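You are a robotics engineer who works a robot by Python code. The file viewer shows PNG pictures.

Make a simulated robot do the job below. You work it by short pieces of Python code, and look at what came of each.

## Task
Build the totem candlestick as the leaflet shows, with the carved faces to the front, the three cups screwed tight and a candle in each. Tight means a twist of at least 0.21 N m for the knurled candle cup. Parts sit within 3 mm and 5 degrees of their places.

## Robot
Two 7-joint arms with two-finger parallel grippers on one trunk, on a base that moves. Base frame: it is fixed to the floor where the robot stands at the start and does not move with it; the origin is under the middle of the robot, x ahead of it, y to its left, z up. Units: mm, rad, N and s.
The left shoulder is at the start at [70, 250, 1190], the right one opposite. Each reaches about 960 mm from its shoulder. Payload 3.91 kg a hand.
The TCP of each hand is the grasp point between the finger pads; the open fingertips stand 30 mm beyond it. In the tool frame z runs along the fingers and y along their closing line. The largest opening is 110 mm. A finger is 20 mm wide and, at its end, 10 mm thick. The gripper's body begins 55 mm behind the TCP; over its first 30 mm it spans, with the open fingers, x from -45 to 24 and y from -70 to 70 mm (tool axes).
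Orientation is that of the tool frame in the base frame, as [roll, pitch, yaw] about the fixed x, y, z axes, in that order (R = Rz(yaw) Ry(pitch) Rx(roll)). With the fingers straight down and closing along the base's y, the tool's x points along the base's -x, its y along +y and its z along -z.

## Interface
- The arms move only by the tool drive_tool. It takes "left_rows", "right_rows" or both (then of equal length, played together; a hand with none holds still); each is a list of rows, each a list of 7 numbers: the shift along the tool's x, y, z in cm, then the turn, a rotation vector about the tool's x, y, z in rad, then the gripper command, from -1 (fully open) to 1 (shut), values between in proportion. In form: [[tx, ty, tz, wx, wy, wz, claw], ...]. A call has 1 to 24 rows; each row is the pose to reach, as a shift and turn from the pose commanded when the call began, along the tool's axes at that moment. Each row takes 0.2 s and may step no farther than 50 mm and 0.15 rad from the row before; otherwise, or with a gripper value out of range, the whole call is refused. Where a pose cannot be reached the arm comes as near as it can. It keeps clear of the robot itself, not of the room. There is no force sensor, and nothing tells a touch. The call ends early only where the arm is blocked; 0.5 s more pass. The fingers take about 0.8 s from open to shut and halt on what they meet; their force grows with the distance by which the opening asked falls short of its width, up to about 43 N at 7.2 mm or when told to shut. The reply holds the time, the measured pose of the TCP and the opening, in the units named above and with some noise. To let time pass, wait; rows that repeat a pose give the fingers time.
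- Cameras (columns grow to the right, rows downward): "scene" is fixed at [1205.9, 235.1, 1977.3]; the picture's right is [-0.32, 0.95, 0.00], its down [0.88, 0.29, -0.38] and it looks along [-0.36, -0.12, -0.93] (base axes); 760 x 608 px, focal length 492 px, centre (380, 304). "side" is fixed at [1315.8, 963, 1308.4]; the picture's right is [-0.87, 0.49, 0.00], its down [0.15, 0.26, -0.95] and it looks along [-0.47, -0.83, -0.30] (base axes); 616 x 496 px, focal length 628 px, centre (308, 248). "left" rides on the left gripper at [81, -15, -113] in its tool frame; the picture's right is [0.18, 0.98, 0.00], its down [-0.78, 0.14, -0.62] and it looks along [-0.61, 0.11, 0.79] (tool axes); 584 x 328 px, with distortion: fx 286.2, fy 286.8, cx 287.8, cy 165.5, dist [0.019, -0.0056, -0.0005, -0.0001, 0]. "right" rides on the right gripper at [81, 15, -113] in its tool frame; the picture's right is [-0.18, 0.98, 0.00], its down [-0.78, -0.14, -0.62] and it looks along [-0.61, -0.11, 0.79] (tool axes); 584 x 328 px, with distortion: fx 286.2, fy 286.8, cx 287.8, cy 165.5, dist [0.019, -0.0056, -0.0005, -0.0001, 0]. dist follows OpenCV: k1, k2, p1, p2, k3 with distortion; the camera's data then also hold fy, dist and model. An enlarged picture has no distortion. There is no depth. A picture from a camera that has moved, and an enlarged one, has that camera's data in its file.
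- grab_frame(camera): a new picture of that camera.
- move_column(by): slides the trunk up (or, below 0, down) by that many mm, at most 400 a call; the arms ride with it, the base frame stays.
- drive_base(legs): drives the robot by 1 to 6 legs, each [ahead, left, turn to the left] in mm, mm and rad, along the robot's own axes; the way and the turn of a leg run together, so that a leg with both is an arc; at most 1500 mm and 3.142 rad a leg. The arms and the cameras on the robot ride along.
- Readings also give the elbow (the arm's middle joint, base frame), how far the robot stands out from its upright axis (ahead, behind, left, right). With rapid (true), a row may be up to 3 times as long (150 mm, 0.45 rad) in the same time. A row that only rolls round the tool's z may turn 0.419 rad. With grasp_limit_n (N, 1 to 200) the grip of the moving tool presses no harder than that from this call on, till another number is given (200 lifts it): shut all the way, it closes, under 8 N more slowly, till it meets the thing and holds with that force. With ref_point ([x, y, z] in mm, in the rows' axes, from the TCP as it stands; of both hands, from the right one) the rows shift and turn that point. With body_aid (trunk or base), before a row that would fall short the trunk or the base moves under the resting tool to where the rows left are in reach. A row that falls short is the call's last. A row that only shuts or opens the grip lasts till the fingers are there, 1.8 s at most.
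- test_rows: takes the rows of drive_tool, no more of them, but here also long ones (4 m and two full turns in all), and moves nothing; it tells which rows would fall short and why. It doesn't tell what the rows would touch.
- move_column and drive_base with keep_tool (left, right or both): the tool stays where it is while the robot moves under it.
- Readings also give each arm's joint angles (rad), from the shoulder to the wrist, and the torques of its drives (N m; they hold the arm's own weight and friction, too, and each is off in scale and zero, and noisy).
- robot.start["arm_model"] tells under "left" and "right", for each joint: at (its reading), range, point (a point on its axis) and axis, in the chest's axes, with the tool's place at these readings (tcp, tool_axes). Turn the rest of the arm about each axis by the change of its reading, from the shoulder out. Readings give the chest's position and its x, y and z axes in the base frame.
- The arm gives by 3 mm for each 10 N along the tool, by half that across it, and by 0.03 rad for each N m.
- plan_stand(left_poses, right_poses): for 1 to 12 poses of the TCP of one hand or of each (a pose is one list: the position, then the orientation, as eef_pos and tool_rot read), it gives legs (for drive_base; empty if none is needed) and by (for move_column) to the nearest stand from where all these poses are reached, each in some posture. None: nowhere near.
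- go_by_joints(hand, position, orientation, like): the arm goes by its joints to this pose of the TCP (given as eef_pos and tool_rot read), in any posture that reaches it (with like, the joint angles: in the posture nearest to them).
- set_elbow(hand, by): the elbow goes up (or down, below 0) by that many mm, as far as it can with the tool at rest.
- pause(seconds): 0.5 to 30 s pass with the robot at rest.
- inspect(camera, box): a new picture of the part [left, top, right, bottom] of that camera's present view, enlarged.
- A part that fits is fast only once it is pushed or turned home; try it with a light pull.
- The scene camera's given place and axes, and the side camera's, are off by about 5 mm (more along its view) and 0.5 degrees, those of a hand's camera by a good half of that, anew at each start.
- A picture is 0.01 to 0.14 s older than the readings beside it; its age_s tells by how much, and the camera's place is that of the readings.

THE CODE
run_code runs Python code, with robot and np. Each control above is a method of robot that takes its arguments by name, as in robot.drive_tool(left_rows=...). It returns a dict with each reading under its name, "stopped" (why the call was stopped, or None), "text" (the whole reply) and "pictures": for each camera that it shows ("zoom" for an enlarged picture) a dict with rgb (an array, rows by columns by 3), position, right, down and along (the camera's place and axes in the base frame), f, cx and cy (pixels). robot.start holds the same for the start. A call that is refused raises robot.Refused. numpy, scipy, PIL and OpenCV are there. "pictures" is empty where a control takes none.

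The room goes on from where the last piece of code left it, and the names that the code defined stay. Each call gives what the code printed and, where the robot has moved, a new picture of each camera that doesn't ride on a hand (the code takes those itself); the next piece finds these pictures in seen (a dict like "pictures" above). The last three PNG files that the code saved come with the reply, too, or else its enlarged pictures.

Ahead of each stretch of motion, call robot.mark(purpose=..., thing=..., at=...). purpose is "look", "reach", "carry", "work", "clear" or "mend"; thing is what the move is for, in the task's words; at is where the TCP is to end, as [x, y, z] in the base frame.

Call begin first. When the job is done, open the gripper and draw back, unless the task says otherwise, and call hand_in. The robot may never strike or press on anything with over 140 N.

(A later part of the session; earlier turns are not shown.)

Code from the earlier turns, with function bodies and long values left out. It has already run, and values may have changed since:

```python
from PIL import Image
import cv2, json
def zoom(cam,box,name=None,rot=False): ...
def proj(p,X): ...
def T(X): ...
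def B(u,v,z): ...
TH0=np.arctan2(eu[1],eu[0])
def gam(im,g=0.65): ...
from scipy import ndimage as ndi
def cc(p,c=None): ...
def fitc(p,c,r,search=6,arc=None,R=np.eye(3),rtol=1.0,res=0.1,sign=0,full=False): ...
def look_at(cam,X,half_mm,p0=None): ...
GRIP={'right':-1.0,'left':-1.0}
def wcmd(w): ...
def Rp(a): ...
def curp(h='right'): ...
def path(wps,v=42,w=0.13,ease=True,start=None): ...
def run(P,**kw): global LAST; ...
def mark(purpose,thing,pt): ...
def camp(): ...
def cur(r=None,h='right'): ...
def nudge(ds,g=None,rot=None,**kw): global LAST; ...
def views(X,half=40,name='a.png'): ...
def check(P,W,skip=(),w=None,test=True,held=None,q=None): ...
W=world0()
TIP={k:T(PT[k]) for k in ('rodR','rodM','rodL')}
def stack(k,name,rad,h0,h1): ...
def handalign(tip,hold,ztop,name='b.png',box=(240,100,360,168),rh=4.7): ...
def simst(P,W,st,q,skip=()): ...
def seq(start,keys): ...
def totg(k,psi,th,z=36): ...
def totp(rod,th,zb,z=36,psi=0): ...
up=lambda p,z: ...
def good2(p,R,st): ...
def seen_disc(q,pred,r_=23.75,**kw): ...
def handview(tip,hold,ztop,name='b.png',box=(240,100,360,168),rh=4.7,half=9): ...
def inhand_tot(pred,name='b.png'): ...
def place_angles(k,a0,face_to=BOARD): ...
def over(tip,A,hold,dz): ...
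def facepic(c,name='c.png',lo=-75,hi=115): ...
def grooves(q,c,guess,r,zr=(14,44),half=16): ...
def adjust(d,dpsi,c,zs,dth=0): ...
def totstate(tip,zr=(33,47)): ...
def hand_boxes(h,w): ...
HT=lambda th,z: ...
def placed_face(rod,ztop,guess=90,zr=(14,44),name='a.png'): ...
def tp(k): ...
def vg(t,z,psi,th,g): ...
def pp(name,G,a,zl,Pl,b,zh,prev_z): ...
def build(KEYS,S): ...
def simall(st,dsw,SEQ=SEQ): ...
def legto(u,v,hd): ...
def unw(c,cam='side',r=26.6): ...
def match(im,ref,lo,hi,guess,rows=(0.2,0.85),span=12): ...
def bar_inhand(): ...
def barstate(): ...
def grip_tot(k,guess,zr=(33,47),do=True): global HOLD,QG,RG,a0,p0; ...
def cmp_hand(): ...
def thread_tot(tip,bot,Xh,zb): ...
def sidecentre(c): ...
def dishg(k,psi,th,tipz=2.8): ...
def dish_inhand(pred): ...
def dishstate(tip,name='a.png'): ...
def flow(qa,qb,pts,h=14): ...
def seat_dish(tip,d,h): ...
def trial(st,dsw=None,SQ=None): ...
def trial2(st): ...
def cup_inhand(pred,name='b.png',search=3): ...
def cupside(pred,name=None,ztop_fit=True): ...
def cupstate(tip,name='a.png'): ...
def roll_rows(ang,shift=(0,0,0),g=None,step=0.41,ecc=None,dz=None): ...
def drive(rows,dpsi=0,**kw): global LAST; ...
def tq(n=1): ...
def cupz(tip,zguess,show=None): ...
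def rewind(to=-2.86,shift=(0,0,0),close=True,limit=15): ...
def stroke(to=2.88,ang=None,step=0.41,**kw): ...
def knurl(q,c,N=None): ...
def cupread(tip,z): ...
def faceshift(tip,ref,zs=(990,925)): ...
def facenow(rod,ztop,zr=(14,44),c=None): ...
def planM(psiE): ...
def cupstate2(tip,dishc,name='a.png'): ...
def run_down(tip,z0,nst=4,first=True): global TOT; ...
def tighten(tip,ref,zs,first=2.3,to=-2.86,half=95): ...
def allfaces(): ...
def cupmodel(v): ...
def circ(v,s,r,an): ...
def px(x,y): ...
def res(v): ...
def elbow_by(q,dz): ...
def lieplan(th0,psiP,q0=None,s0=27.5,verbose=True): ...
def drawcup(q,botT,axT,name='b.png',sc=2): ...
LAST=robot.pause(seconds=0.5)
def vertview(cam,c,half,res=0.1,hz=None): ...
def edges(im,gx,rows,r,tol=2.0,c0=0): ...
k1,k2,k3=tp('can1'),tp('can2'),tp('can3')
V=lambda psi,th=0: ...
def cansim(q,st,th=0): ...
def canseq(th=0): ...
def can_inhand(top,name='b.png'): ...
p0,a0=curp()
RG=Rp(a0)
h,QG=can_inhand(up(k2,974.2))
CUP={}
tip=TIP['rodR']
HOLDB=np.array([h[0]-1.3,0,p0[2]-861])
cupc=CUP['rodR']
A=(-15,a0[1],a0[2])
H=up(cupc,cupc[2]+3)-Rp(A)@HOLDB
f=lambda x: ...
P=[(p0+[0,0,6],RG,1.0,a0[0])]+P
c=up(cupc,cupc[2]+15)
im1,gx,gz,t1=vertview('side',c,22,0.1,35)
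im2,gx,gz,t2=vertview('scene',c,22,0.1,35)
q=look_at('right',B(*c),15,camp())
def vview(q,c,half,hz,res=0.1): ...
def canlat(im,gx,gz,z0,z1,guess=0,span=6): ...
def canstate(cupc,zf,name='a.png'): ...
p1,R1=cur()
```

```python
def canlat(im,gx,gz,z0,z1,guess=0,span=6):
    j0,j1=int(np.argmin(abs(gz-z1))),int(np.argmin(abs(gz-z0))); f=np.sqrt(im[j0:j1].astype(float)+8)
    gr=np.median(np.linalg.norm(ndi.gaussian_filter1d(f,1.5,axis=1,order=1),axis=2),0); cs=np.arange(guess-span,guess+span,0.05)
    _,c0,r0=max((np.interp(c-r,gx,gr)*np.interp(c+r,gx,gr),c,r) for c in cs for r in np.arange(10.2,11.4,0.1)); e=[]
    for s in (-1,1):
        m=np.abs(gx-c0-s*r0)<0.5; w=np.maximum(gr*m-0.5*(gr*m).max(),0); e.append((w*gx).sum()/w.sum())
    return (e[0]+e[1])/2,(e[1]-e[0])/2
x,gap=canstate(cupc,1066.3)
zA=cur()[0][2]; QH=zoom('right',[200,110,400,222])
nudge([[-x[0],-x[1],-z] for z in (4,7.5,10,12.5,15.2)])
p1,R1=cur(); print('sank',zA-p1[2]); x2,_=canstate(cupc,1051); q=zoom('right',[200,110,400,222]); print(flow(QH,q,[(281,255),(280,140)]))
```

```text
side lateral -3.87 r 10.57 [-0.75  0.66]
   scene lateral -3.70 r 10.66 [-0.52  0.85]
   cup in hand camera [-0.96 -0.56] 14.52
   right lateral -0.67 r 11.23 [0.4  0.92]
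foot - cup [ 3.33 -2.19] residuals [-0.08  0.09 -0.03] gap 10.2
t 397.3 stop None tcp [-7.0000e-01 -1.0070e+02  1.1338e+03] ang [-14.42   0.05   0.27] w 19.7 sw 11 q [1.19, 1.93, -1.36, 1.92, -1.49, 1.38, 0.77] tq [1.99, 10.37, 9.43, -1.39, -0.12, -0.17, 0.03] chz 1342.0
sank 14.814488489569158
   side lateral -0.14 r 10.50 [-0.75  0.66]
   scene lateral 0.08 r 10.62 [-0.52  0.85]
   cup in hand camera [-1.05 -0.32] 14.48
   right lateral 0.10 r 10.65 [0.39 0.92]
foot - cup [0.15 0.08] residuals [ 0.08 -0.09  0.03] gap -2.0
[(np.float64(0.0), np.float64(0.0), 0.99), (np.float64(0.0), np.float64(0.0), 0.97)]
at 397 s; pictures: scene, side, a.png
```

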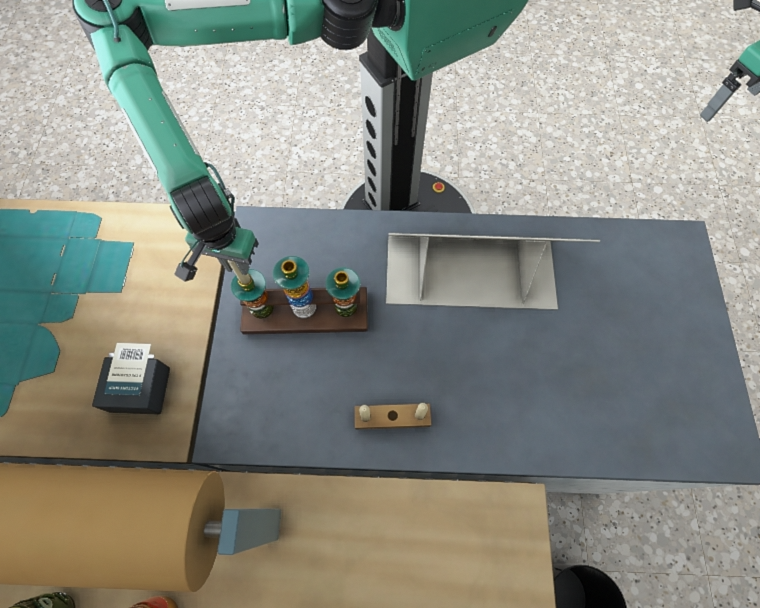

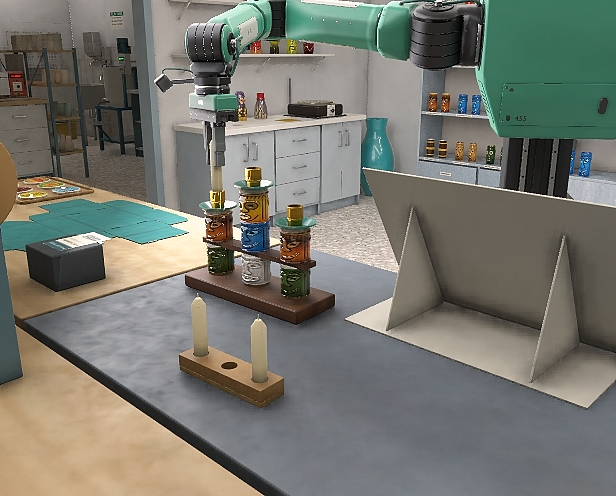

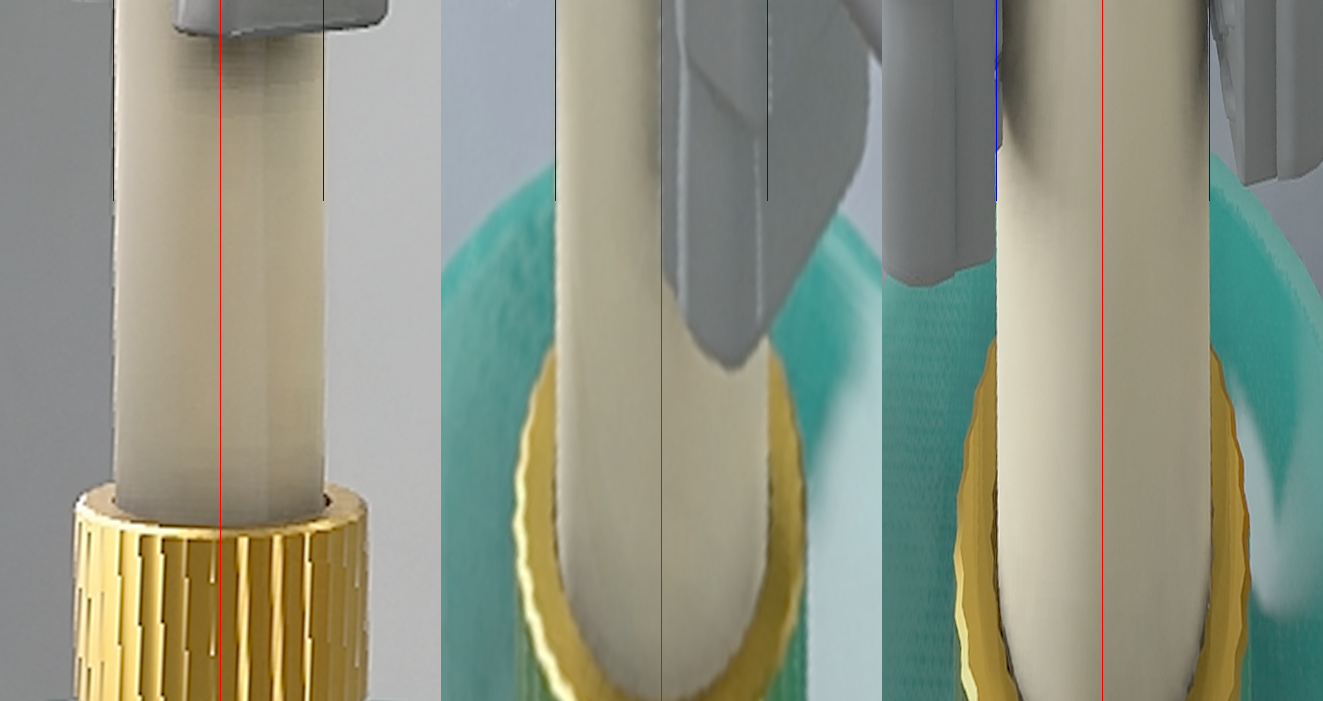

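```python
def tipheight(cupc):
    """lowest edge of the near finger in the side picture (for the true travel of the hand)"""
    c=up(cupc,cupc[2]+45); im,gx,gz,t_=vview(look_at('side',B(*c),40),c,22,38); i=int(np.argmin(abs(gx-5))); col=np.sqrt(im[:,i-15:i+15].astype(float).mean(1)+8)
    return im,gz,col
def travel(a,b):
    m=cv2.matchTemplate(b[0][:,170:420],a[0][TY-70:TY+25,180:410],cv2.TM_CCOEFF_NORMED); j,i=np.unravel_index(m.argmax(),m.shape); return (j-(TY-70))*0.1,round(float(m.max()),2)
TA=tipheight(cupc); TY=int(np.argmin(abs(TA[1]-(cupc[2]+46.8)))); zB=cur()[0][2]
mark('work','candle',cur()[0]-[0,0,16]); nudge([[0,0,-z] for z in (6,12,16,18.3)])
TB=tipheight(cupc); print('reading sank',zB-cur()[0][2],'seen',travel(TA,TB)); q=zoom('right',[200,110,400,222]); print(flow(QH,q,[(281,255),(280,140)]))
Image.fromarray(np.hstack([gam(TA[0]),gam(TB[0])])).save('a.png'); Image.fromarray(np.hstack([gam(QH['rgb']),gam(q['rgb'])])).save('b.png')
```

```text
t 398.5 stop None tcp [  -1.7 -100.8 1118.1] ang [-14.42   0.17   0.16] w 19.7 sw 13 q [1.18, 1.92, -1.39, 1.92, -1.51, 1.34, 0.77] tq [0.64, 9.4, 6.84, -0.93, -0.26, -0.2, 0.08] chz 1343.1
reading sank 15.688598415747265 seen (np.float64(15.9), 0.99)
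[(np.float64(0.0), np.float64(0.0), 0.99), (np.float64(-0.25), np.float64(0.0), 0.97)]
at 399 s; pictures: scene, side, a.png, b.png
```

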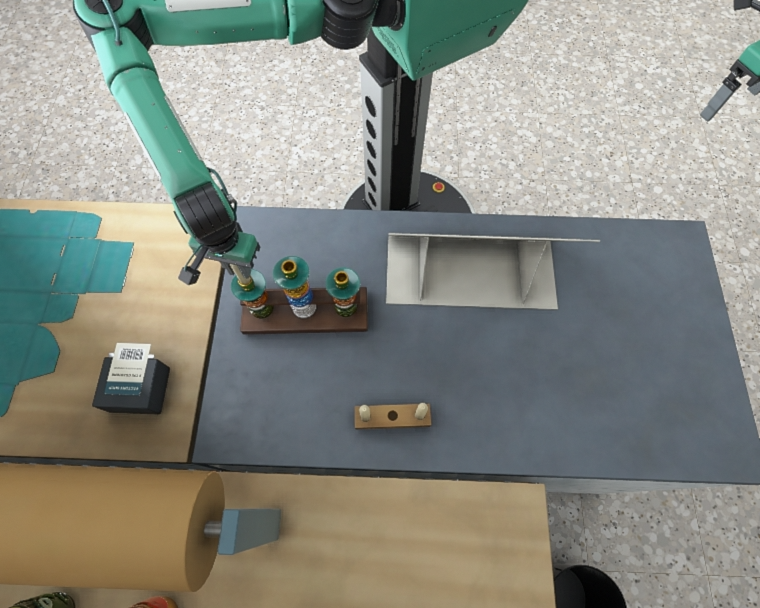

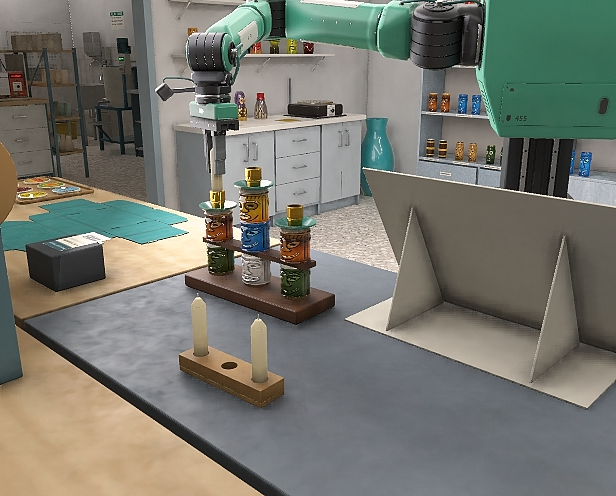

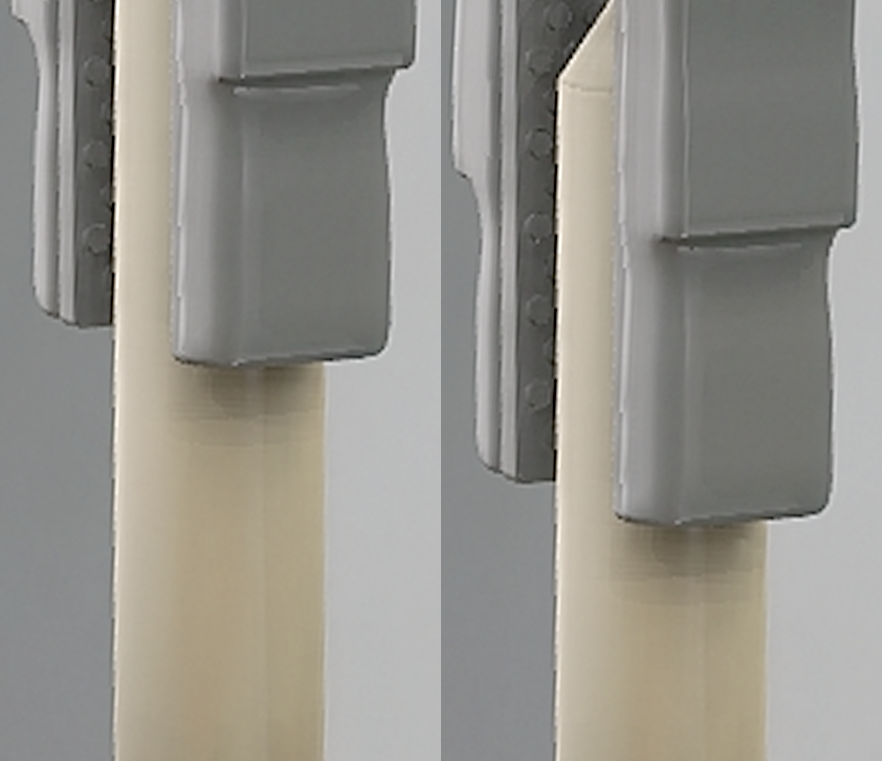

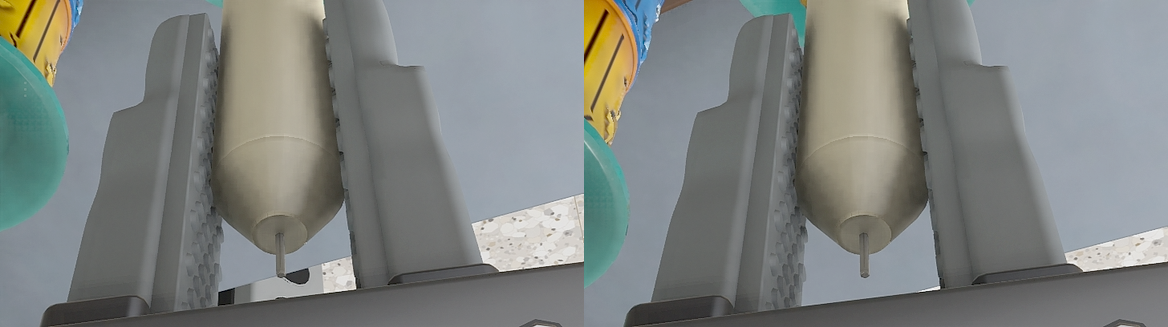

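```python
nudge([[0,0,-2.5]])
TC=tipheight(cupc); print('seen',travel(TA,TC)); q=zoom('right',[200,110,400,222]); print(flow(QH,q,[(281,255),(280,140)]))
W['candleR']=('c',cupc[0],cupc[1],10.5,1035,1150)
p0,a0=curp(); g42=wcmd(42); Ag=(0,0,0); G=up(k3,951)+[0,-1.0,0]; Rr=Rp(a0); xo=Rr[:,0]*[1,1,0]
wps=[(p0+xo*22+[0,0,10],a0,g42),(p0+xo*62+[0,14,18],(-12,0,0),g42),(np.array([165,90,1115]),(-6,0,0),g42),(G+[-12,-20,103],Ag,g42),(G+[0,0,72],Ag,g42),(G+[0,0,25],Ag,g42),(G,Ag,g42)]
g0=GRIP['right']; GRIP['right']=g42; P=path(wps,v=40); GRIP['right']=g0
q=check(P,W)
```

```text
t 399.0 stop None tcp [  -1.7 -100.8 1118. ] ang [-14.43   0.25   0.15] w 19.7 sw 13 q [1.17, 1.92, -1.39, 1.92, -1.51, 1.33, 0.77] tq [-0.01, 8.51, 4.78, -0.5, -0.23, -0.5, 0.11] chz 1342.3
seen (np.float64(15.9), 0.99)
[(np.float64(0.0), np.float64(0.0), 0.99), (np.float64(0.0), np.float64(0.0), 0.97)]
16 rows; hand clearance 9.8 can3 at row 13; [10, 35, 51, 70, 79, 87, 104, 120, 104, 89, 73, 51, 28, 9, 9, 9]
arm clearance (np.float64(64.5), 'cupM', 15) joint margin (np.float64(0.43), 6, 7) max step 0.13 err 0.0000 min q6 1.36 end q [1.17, 0.68, -1.31, 0.82, -1.8, 1.36, 0.64] elbow [ -46.   62. 1222.]
every row is in reach
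at 399 s; pictures: scene, side, 1430_zoom.png, 1431_zoom.png
```

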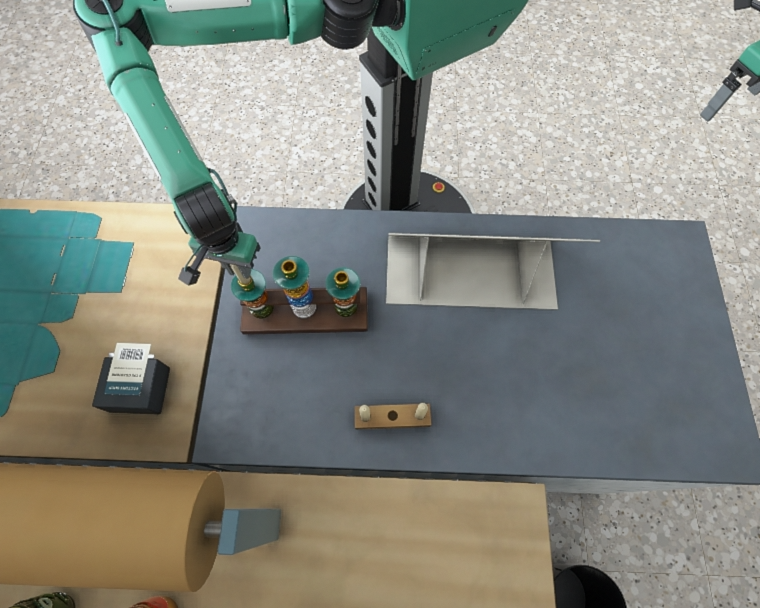

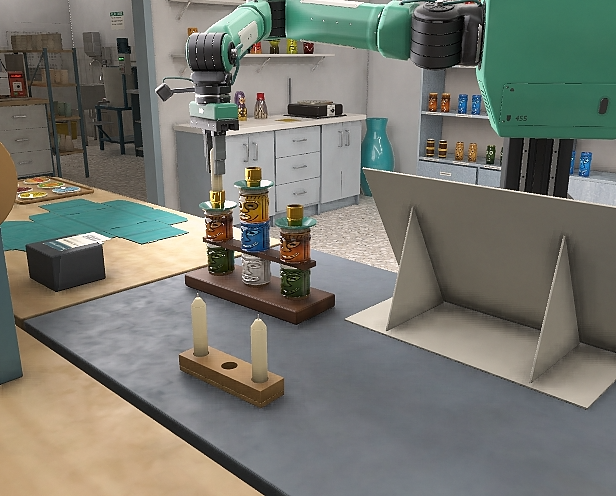

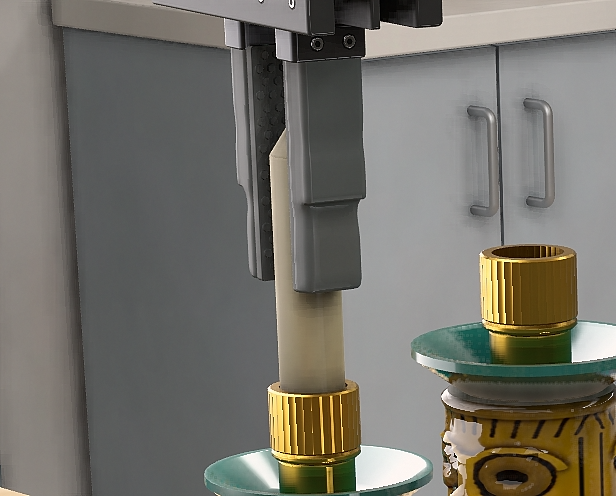

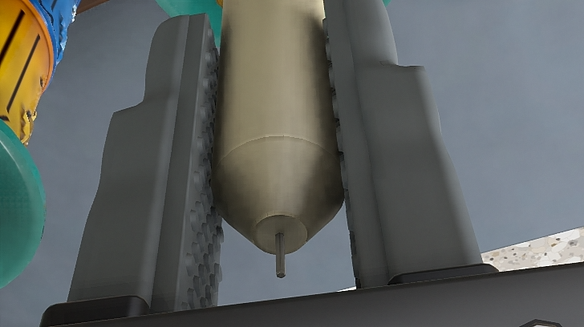

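```python
mark('clear','candle',P[0][0]); nudge([[0,0,4.4],[0,0,4.4]],g=[1.0,g42],grasp_limit_n=200)
p0,a0=curp()
wps=[(p0+xo*22+[0,0,10],a0,g42),(p0+xo*62+[0,14,18],(-12,0,0),g42),(np.array([165,90,1115]),(-6,0,0),g42),(G+[-12,-20,103],Ag,g42),(G+[0,0,72],Ag,g42),(G+[0,0,25],Ag,g42),(G,Ag,g42)]
P=path(wps,v=40); q=check(P,W,test=False)
mark('reach','candle',G); run(P)
h,q=can_inhand(up(k3,974.2)); views(up(cupc,1095),70,'a.png')
```

```text
t 399.8 stop None tcp [-4.0000e-01 -1.0220e+02  1.1173e+03] ang [-14.95   0.13   0.12] w 42.1 sw 13 q [1.17, 1.92, -1.39, 1.92, -1.51, 1.33, 0.78] tq [2.4, 11.78, 8.96, -0.91, -0.18, -0.21, 0.05] chz 1341.8
16 rows; hand clearance 9.8 can3 at row 13; [10, 37, 51, 70, 80, 87, 104, 120, 105, 89, 73, 51, 28, 9, 9, 9]
arm clearance (np.float64(62.1), 'cupM', 15) joint margin (np.float64(0.42), 6, 8) max step 0.13 err 0.0000 min q6 1.36 end q [1.16, 0.69, -1.31, 0.84, -1.8, 1.36, 0.65] elbow [ -44.   59. 1222.]
t 404.2 stop None tcp [253.3 264.6 952.9] ang [ 0.32 -0.02  0.02] w 42.1 sw -6 q [1.16, 0.71, -1.29, 0.87, -1.81, 1.37, 0.66] tq [19.1, 7.16, 6.79, 1.78, -0.12, -0.08, 0.06] chz 1346.3
shoulder in tool [  1.77   1.78 -11.33] scaled [  1.11   1.69 -10.51] 10.41 0.06 expected [  0.87   0.81 -11.33]
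at 404 s; pictures: scene, side, b.png, a.png
```

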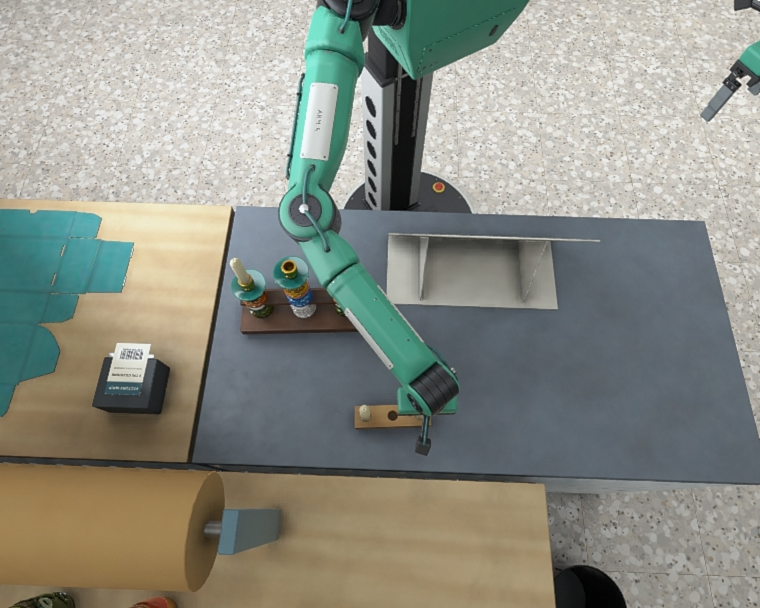

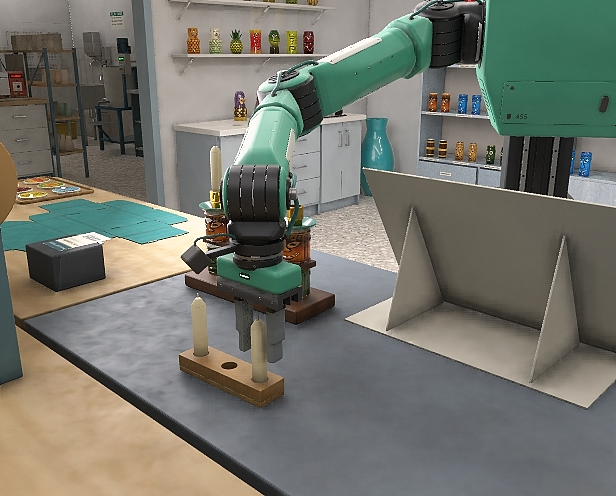

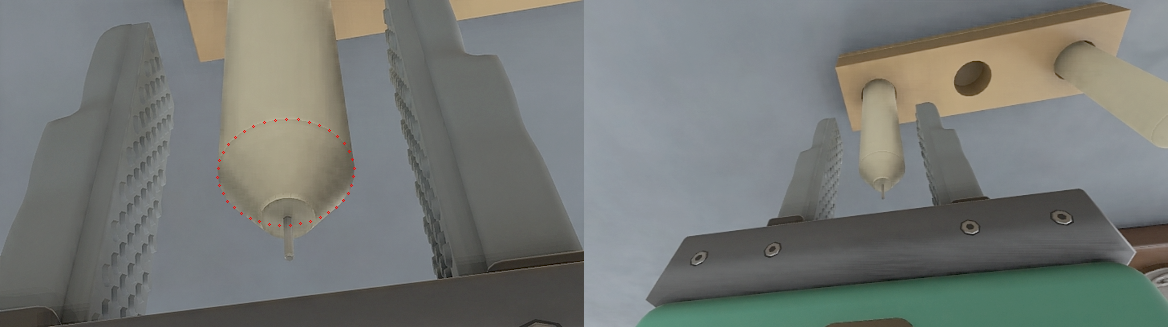

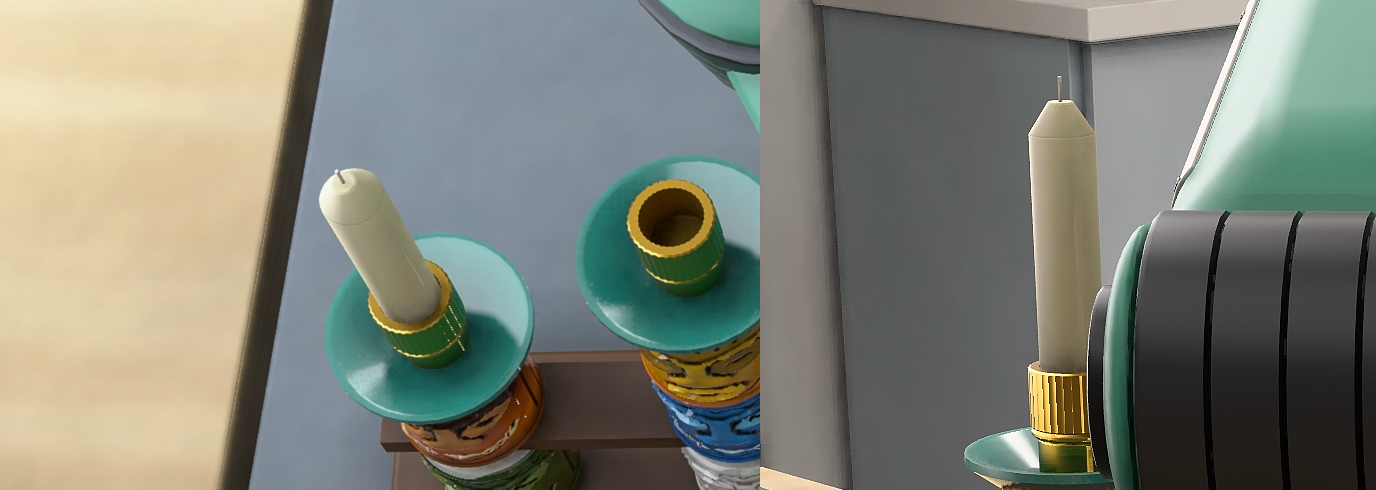

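```python
p0,R0=cur(); d=R0@np.array([0,1.4,0])
nudge([d,d],g=[wcmd(31),1.0],grasp_limit_n=20); assert 18.5<LAST['right_gripper_width']<21.5
p0,a0=curp(); RG=Rp(a0); h,QG=can_inhand(up(k3,974.2))
tip=TIP['rodL']; cupc=CUP['rodL']; HOLDB=np.array([h[0]-0.6,0,p0[2]-869.3]); W.pop('can3',None)
A=(-15,a0[1],a0[2]); H=up(cupc,cupc[2]+8)-Rp(A)@HOLDB; f=lambda x:(a0[0]+x*(A[0]-a0[0]),a0[1],a0[2])
P=path([(p0+[0,0,38],f(0),None),(p0+[-22,-10,88],f(0.1),None),(np.array([125,185,1140]),f(0.6),None),(H+[42,24,14],f(0.92),None),(H+[10,6,5],A,None),(H,A,None)],v=38)
P=[(p0+[0,0,6],RG,1.0,a0[0])]+P
q=check(P,W,held=(HOLDB,10.5,0,105),w=20,test=False)
mark('carry','candle',H-[0,0,28]); run(P); assert LAST['right_gripper_width']>18.5
p1,R1=cur(); pr=p1+R1@HOLDB; print('pose pred',(pr-cupc).round(2)); x,gap=canstate(cupc,pr[2])
```

```text
t 406.5 stop None tcp [252.8 263.7 951.8] ang [ 0.27 -0.15  0.26] w 20.2 sw -7 q [1.15, 0.71, -1.29, 0.88, -1.81, 1.37, 0.66] tq [19.62, 6.91, 7.08, 2.35, 0.02, -0.39, 0.09] chz 1346.3
shoulder in tool [  2.44   0.21 -12.44] scaled [  2.58   0.23 -12.62] 10.52 0.15 expected [  1.33  -0.22 -12.44]
14 rows; hand clearance 40.6 holder at row 0; [40, 53, 85, 84, 91, 106, 127, 138, 120, 100, 83, 74, 59, 51]
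held clearance (np.float64(-11.703761918611463), 'holder') [-11, 1, 36, 66, 87, 88, 100, 118, 104, 77, 55, 28, 12, 7]
arm clearance (np.float64(64.6), 'cupM', 0) joint margin (np.float64(0.35), 6, 8) max step 0.14 err 0.0001 min q6 1.37 end q [1.17, 1.56, -1.2, 2.1, -1.58, 1.54, 1.32] elbow [-202. -214. 1345.]
t 409.8 stop None tcp [  -7.   101.7 1147. ] ang [-15.23   0.05   0.27] w 20.2 sw 1 q [1.14, 1.57, -1.16, 2.12, -1.58, 1.54, 1.34] tq [6.78, 10.2, 8.67, -0.03, -0.21, 0.03, 0.09] chz 1346.5
pose pred [-2.24  1.7   8.43]
   side lateral 3.43 r 10.20 [-0.67  0.74]
   scene lateral 3.01 r 10.54 [-0.15  0.99]
   cup in hand camera [-0.61 -0.4 ] 14.47
   right lateral 1.69 r 10.16 [0.39 0.92]
foot - cup [-2.09  2.73] residuals [-0.  0. -0.] gap 8.8
at 410 s; pictures: scene, side, b.png, a.png
```

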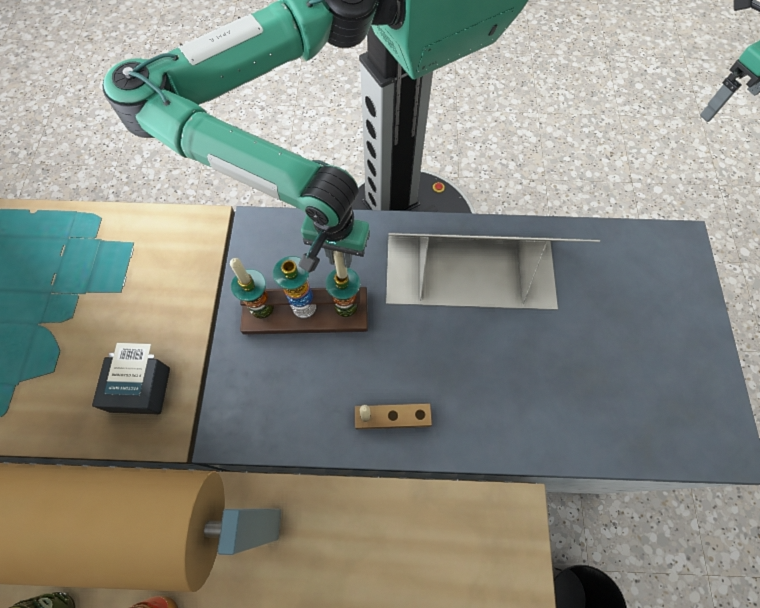

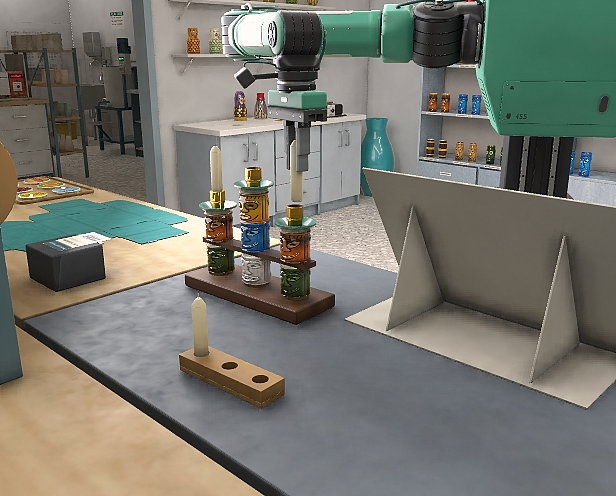

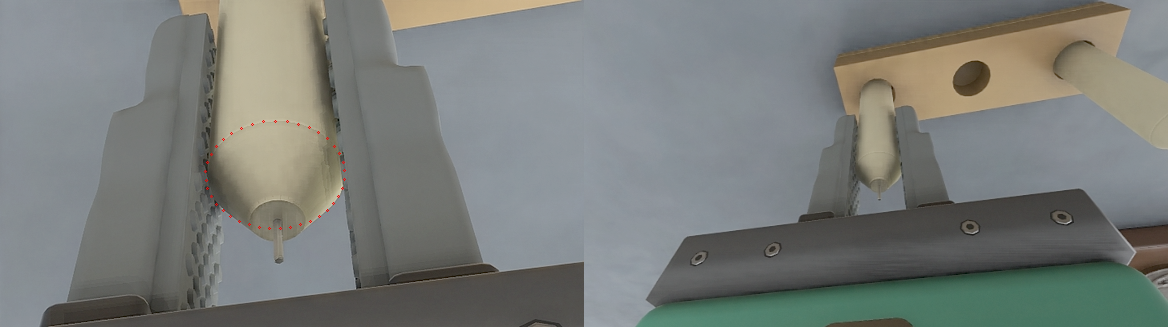

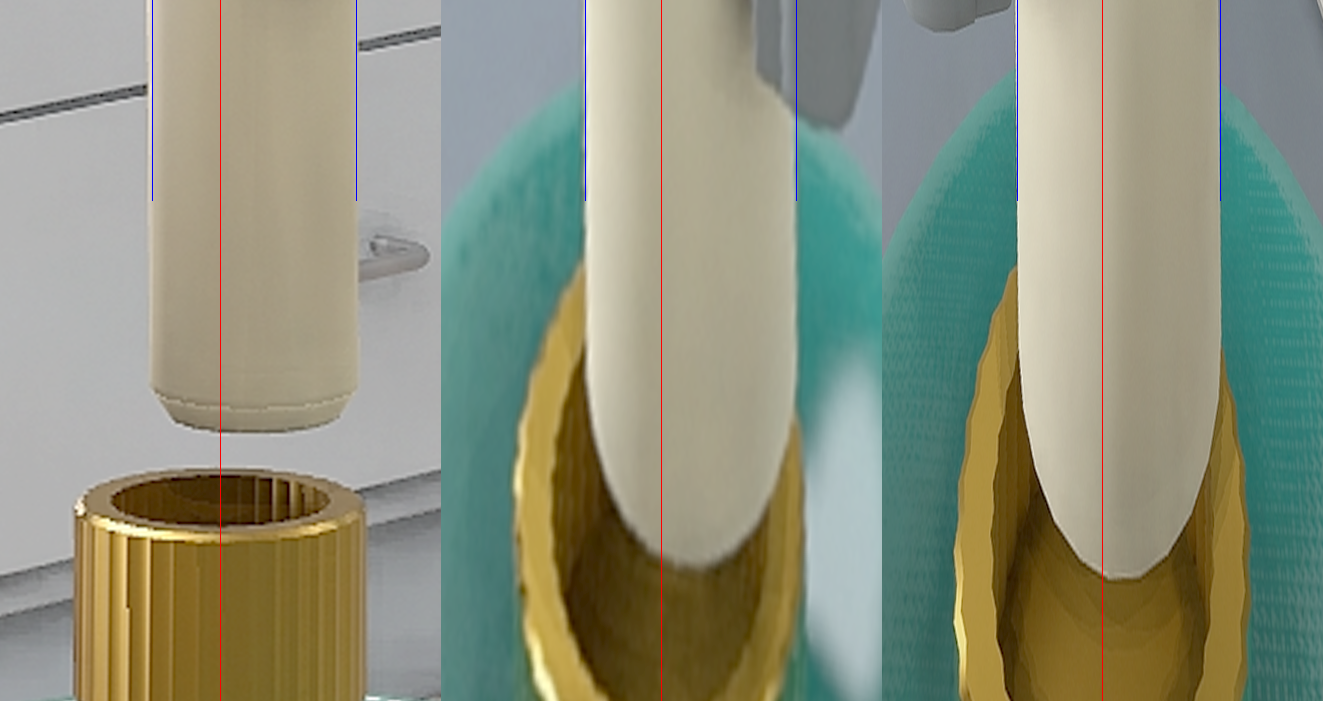

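```python
def push_home(cupc,x,gap):
    QH=zoom('right',[200,110,400,222]); zA=cur()[0][2]
    nudge([[-x[0],-x[1],-z] for z in (gap-4.5,gap-1.5,gap+1.5,gap+6,gap+13,gap+19,gap+22.6)])
    q=zoom('right',[200,110,400,222]); print('depth',round(zA-cur()[0][2]-gap,1),'slip',flow(QH,q,[(281,245),(280,130)]))
    Image.fromarray(np.hstack([gam(QH['rgb']),gam(q['rgb'])])).save('b.png'); views(up(cupc,cupc[2]+30),50,'a.png')
mark('work','candle',cur()[0]-[x[0],x[1],29]); push_home(cupc,x,8.7)
W['candleL']=('c',cupc[0],cupc[1],10.5,1035,1150)
p0,a0=curp(); Ag=(0,0,0); G=up(k1,952)+[0.5,-1.3,0]; xo=Rp(a0)[:,0]*[1,1,0]
wps=[(p0+xo*22+[0,0,10],a0,g42),(p0+xo*62+[0,10,14],(-12,0,0),g42),(np.array([170,115,1105]),(-5,0,0),g42),(G+[-16,-6,100],Ag,g42),(G+[0,0,70],Ag,g42),(G+[0,0,25],Ag,g42),(G,Ag,g42)]
g0=GRIP['right']; GRIP['right']=g42; P=path(wps,v=40); GRIP['right']=g0
q=check(P,W,test=False)
```

```text
t 411.4 stop None tcp [  -4.6   98.9 1119. ] ang [-15.28   0.26   0.23] w 20.2 sw 4 q [1.09, 1.57, -1.2, 2.11, -1.63, 1.47, 1.33] tq [5.51, 9.9, 6.58, 0.11, -0.32, -0.08, 0.11] chz 1347.0
depth 19.2 slip [(np.float64(-0.25), np.float64(0.0), 0.5), (np.float64(-0.25), np.float64(0.0), 0.98)]
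11 rows; hand clearance 9.4 candleL at row 0; [9, 36, 50, 76, 108, 87, 57, 28, 9, 9, 9]
arm clearance (np.float64(31.8), 'candleL', 10) joint margin (np.float64(0.42), 6, 3) max step 0.15 err 0.0000 min q6 1.35 end q [1.08, 0.88, -1.22, 0.91, -1.79, 1.35, 0.52] elbow [ -67.  -18. 1227.]
at 411 s; pictures: scene, side, b.png, a.png
```

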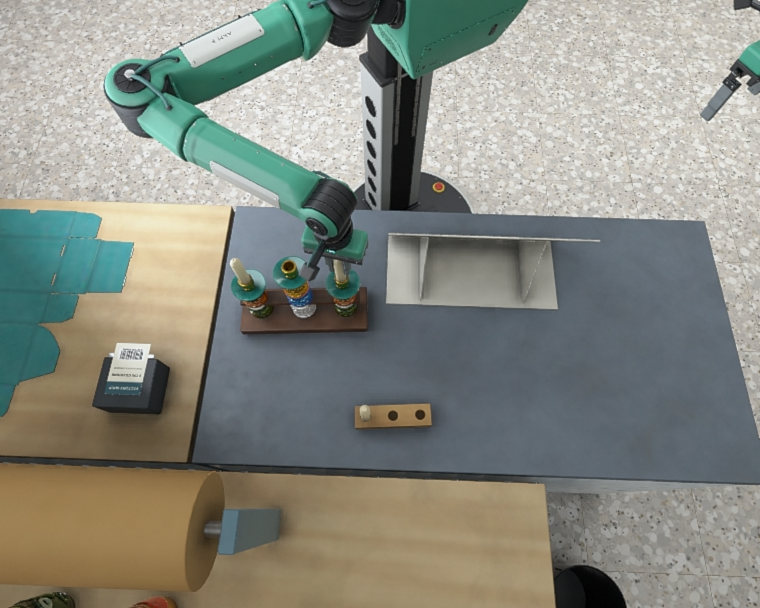

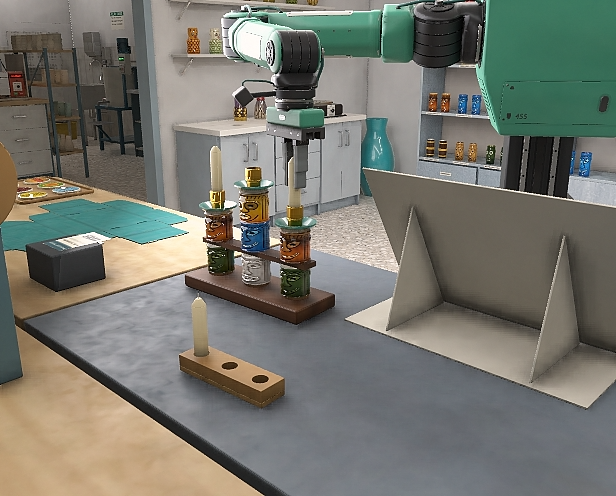

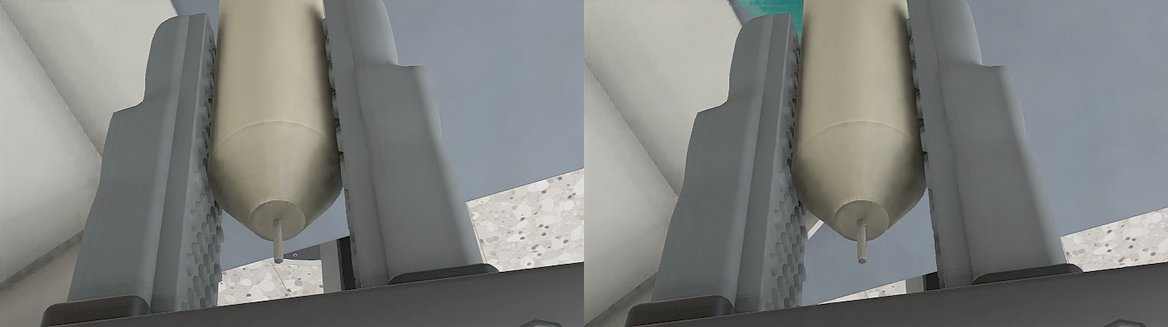

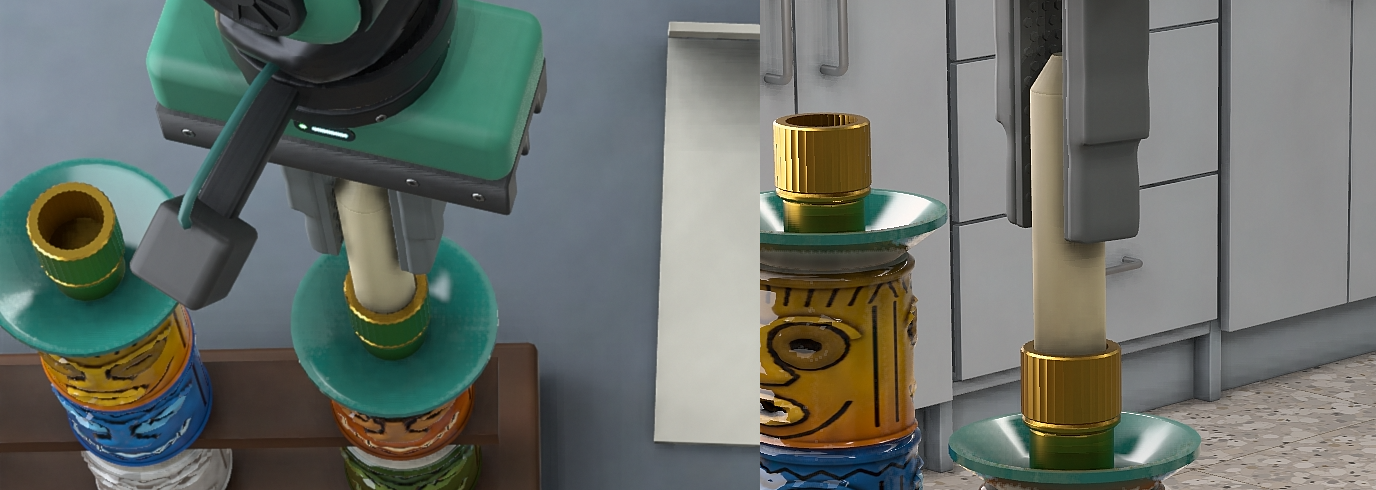

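```python
def canpic(k,z=1110):
    c=up(CUP[k],z); im,gx,gz,t_=vview(look_at('side',B(*c),55),c,18,55); im=gam(im)
    zz=CUP[k][2]+74.6; j=int(np.argmin(abs(gz-zz))); cv2.line(im,(0,j),(60,j),(255,0,0),1); cv2.line(im,(180,0),(180,60),(255,0,0),1); return im
Image.fromarray(np.hstack([canpic('rodR'),canpic('rodL')])).save('a.png')
```

```text
at 411 s; pictures: a.png
```

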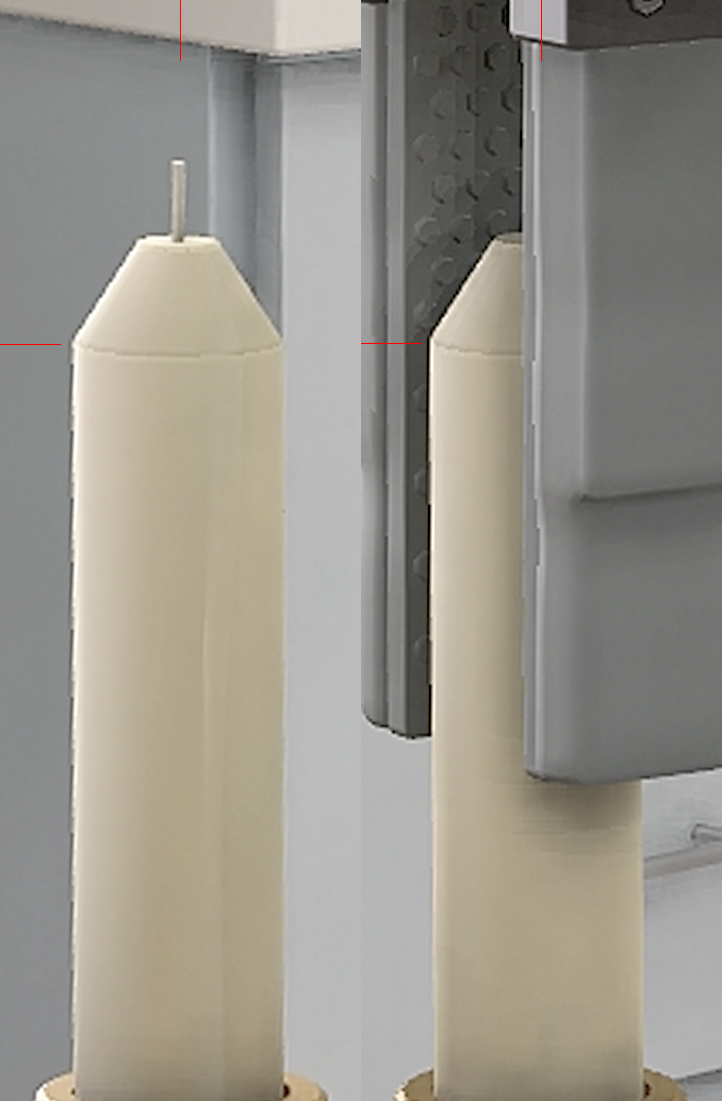

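```python
mark('clear','candle',P[0][0]); nudge([[0,0,2.0],[0,0,2.0]],g=[1.0,g42],grasp_limit_n=200)
p0,a0=curp(); G=up(k1,956)+[0.5,-1.3,0]
wps=[(p0+xo*22+[0,0,10],a0,g42),(p0+xo*62+[0,10,14],(-12,0,0),g42),(np.array([170,115,1105]),(-5,0,0),g42),(G+[-16,-6,97],Ag,g42),(G+[0,0,67],Ag,g42),(G+[0,0,25],Ag,g42),(G,Ag,g42)]
P=path(wps,v=40); q=check(P,W,test=False)
```

```text
t 412.2 stop None tcp [  -4.    98.1 1116.9] ang [-15.26   0.09   0.3 ] w 41.8 sw 4 q [1.09, 1.57, -1.2, 2.11, -1.63, 1.47, 1.33] tq [6.89, 10.86, 8.7, 0.16, -0.19, 0.05, 0.07] chz 1346.2
11 rows; hand clearance 9.0 candleL at row 0; [8, 35, 48, 75, 107, 89, 59, 30, 9, 9, 9]
arm clearance (np.float64(34.0), 'candleL', 10) joint margin (np.float64(0.42), 6, 3) max step 0.15 err 0.0000 min q6 1.36 end q [1.08, 0.89, -1.22, 0.92, -1.79, 1.36, 0.52] elbow [ -66.  -20. 1228.]
at 412 s; pictures: scene, side
```

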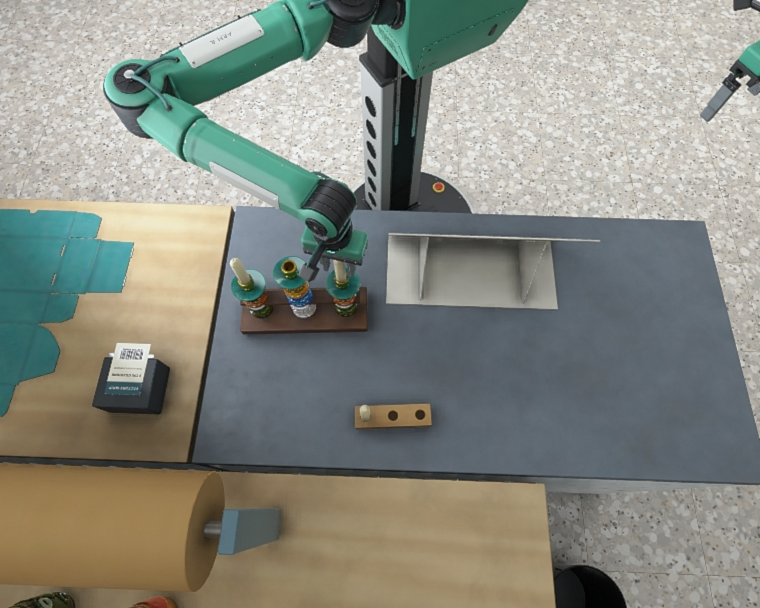

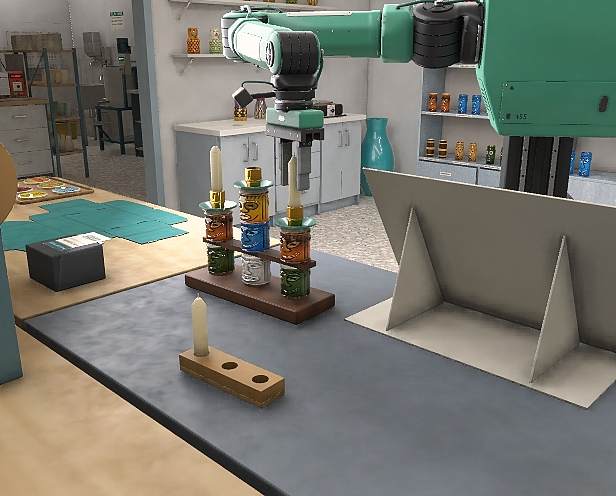

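```python
mark('reach','candle',G); run(P); print(T(LAST['right_elbow']))
h,q=can_inhand(up(k1,974.2))
```

```text
t 414.8 stop None tcp [256.4 143.9 956.5] ang [ 0.09 -0.43  0.12] w 41.8 sw -3 q [1.1, 0.91, -1.25, 0.95, -1.76, 1.35, 0.53] tq [16.45, 11.35, 7.03, 1.6, -0.23, -0.2, 0.09] chz 1346.7
[ -67.32870583  -26.43662936 1235.3       ]
shoulder in tool [ 0.23  0.03 -7.66] scaled [-0.45 -0.07 -6.79] 10.41 0.05 expected [-0.58  0.09 -7.65]
at 415 s; pictures: scene, side, b.png
```

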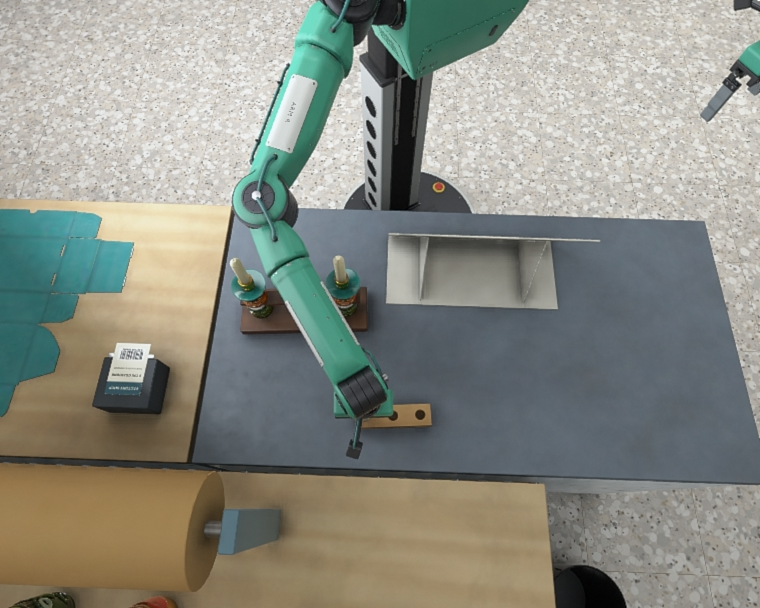

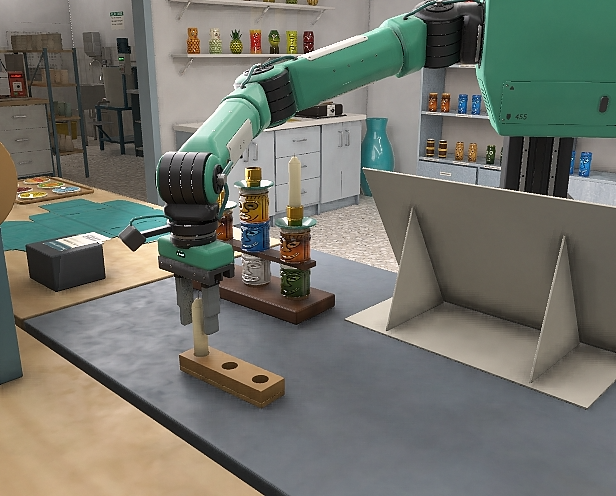

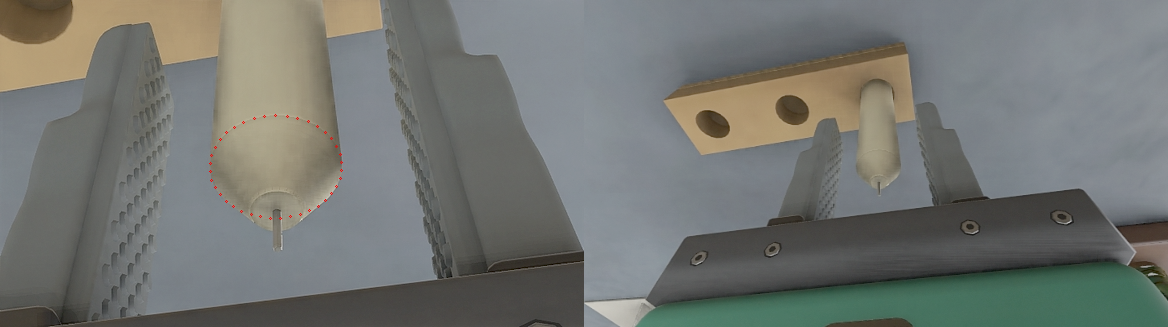

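```python
nudge([[0,0,0]],g=[1.0],grasp_limit_n=20); assert 18.5<LAST['right_gripper_width']<21.5
p0,a0=curp(); RG=Rp(a0); h,QG=can_inhand(up(k1,974.2))
tip=TIP['rodM']; cupc=up(CUP['rodM'],1111.0); CUP['rodM']=cupc; HOLDB=np.array([h[0]-0.6,0,p0[2]-869.3]); W.pop('can1',None)
A=(-15,a0[1],a0[2]); H=up(cupc,cupc[2]+8)-Rp(A)@HOLDB; f=lambda x:(a0[0]+x*(A[0]-a0[0]),a0[1],a0[2])
P=path([(p0+[0,0,38],f(0),None),(p0+[-16,-12,92],f(0.1),None),(np.array([140,55,1180]),f(0.6),None),(H+[50,14,14],f(0.92),None),(H+[11,3,5],A,None),(H,A,None)],v=38)
P=[(p0+[0,0,6],RG,1.0,a0[0])]+P
q=check(P,W,held=(HOLDB,10.5,0,105),w=20,test=False)
```

```text
t 416.7 stop None tcp [256.1 143.8 956.3] ang [ 0.15 -0.14  0.1 ] w 20.1 sw -4 q [1.1, 0.91, -1.25, 0.95, -1.76, 1.35, 0.53] tq [16.9, 10.13, 7.21, 1.39, -0.16, -0.04, 0.07] chz 1346.7
shoulder in tool [ 0.76  0.22 -7.86] scaled [ 0.03  0.12 -6.92] 10.41 0.12 expected [-0.24 -0.01 -7.85]
14 rows; hand clearance 45.3 holder at row 0; [45, 59, 96, 130, 162, 154, 140, 131, 115, 102, 88, 77, 69, 64]
held clearance (np.float64(-11.69999523293211), 'holder') [-11, 2, 39, 73, 105, 135, 143, 129, 103, 76, 56, 31, 12, 7]
arm clearance (np.float64(38.5), 'candleL', 0) joint margin (np.float64(0.29), 6, 10) max step 0.11 err 0.0000 min q6 1.36 end q [1.25, 1.77, -1.17, 2.03, -1.47, 1.62, 1.06] elbow [-274. -250. 1374.]
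at 417 s; pictures: scene, side, b.png
```

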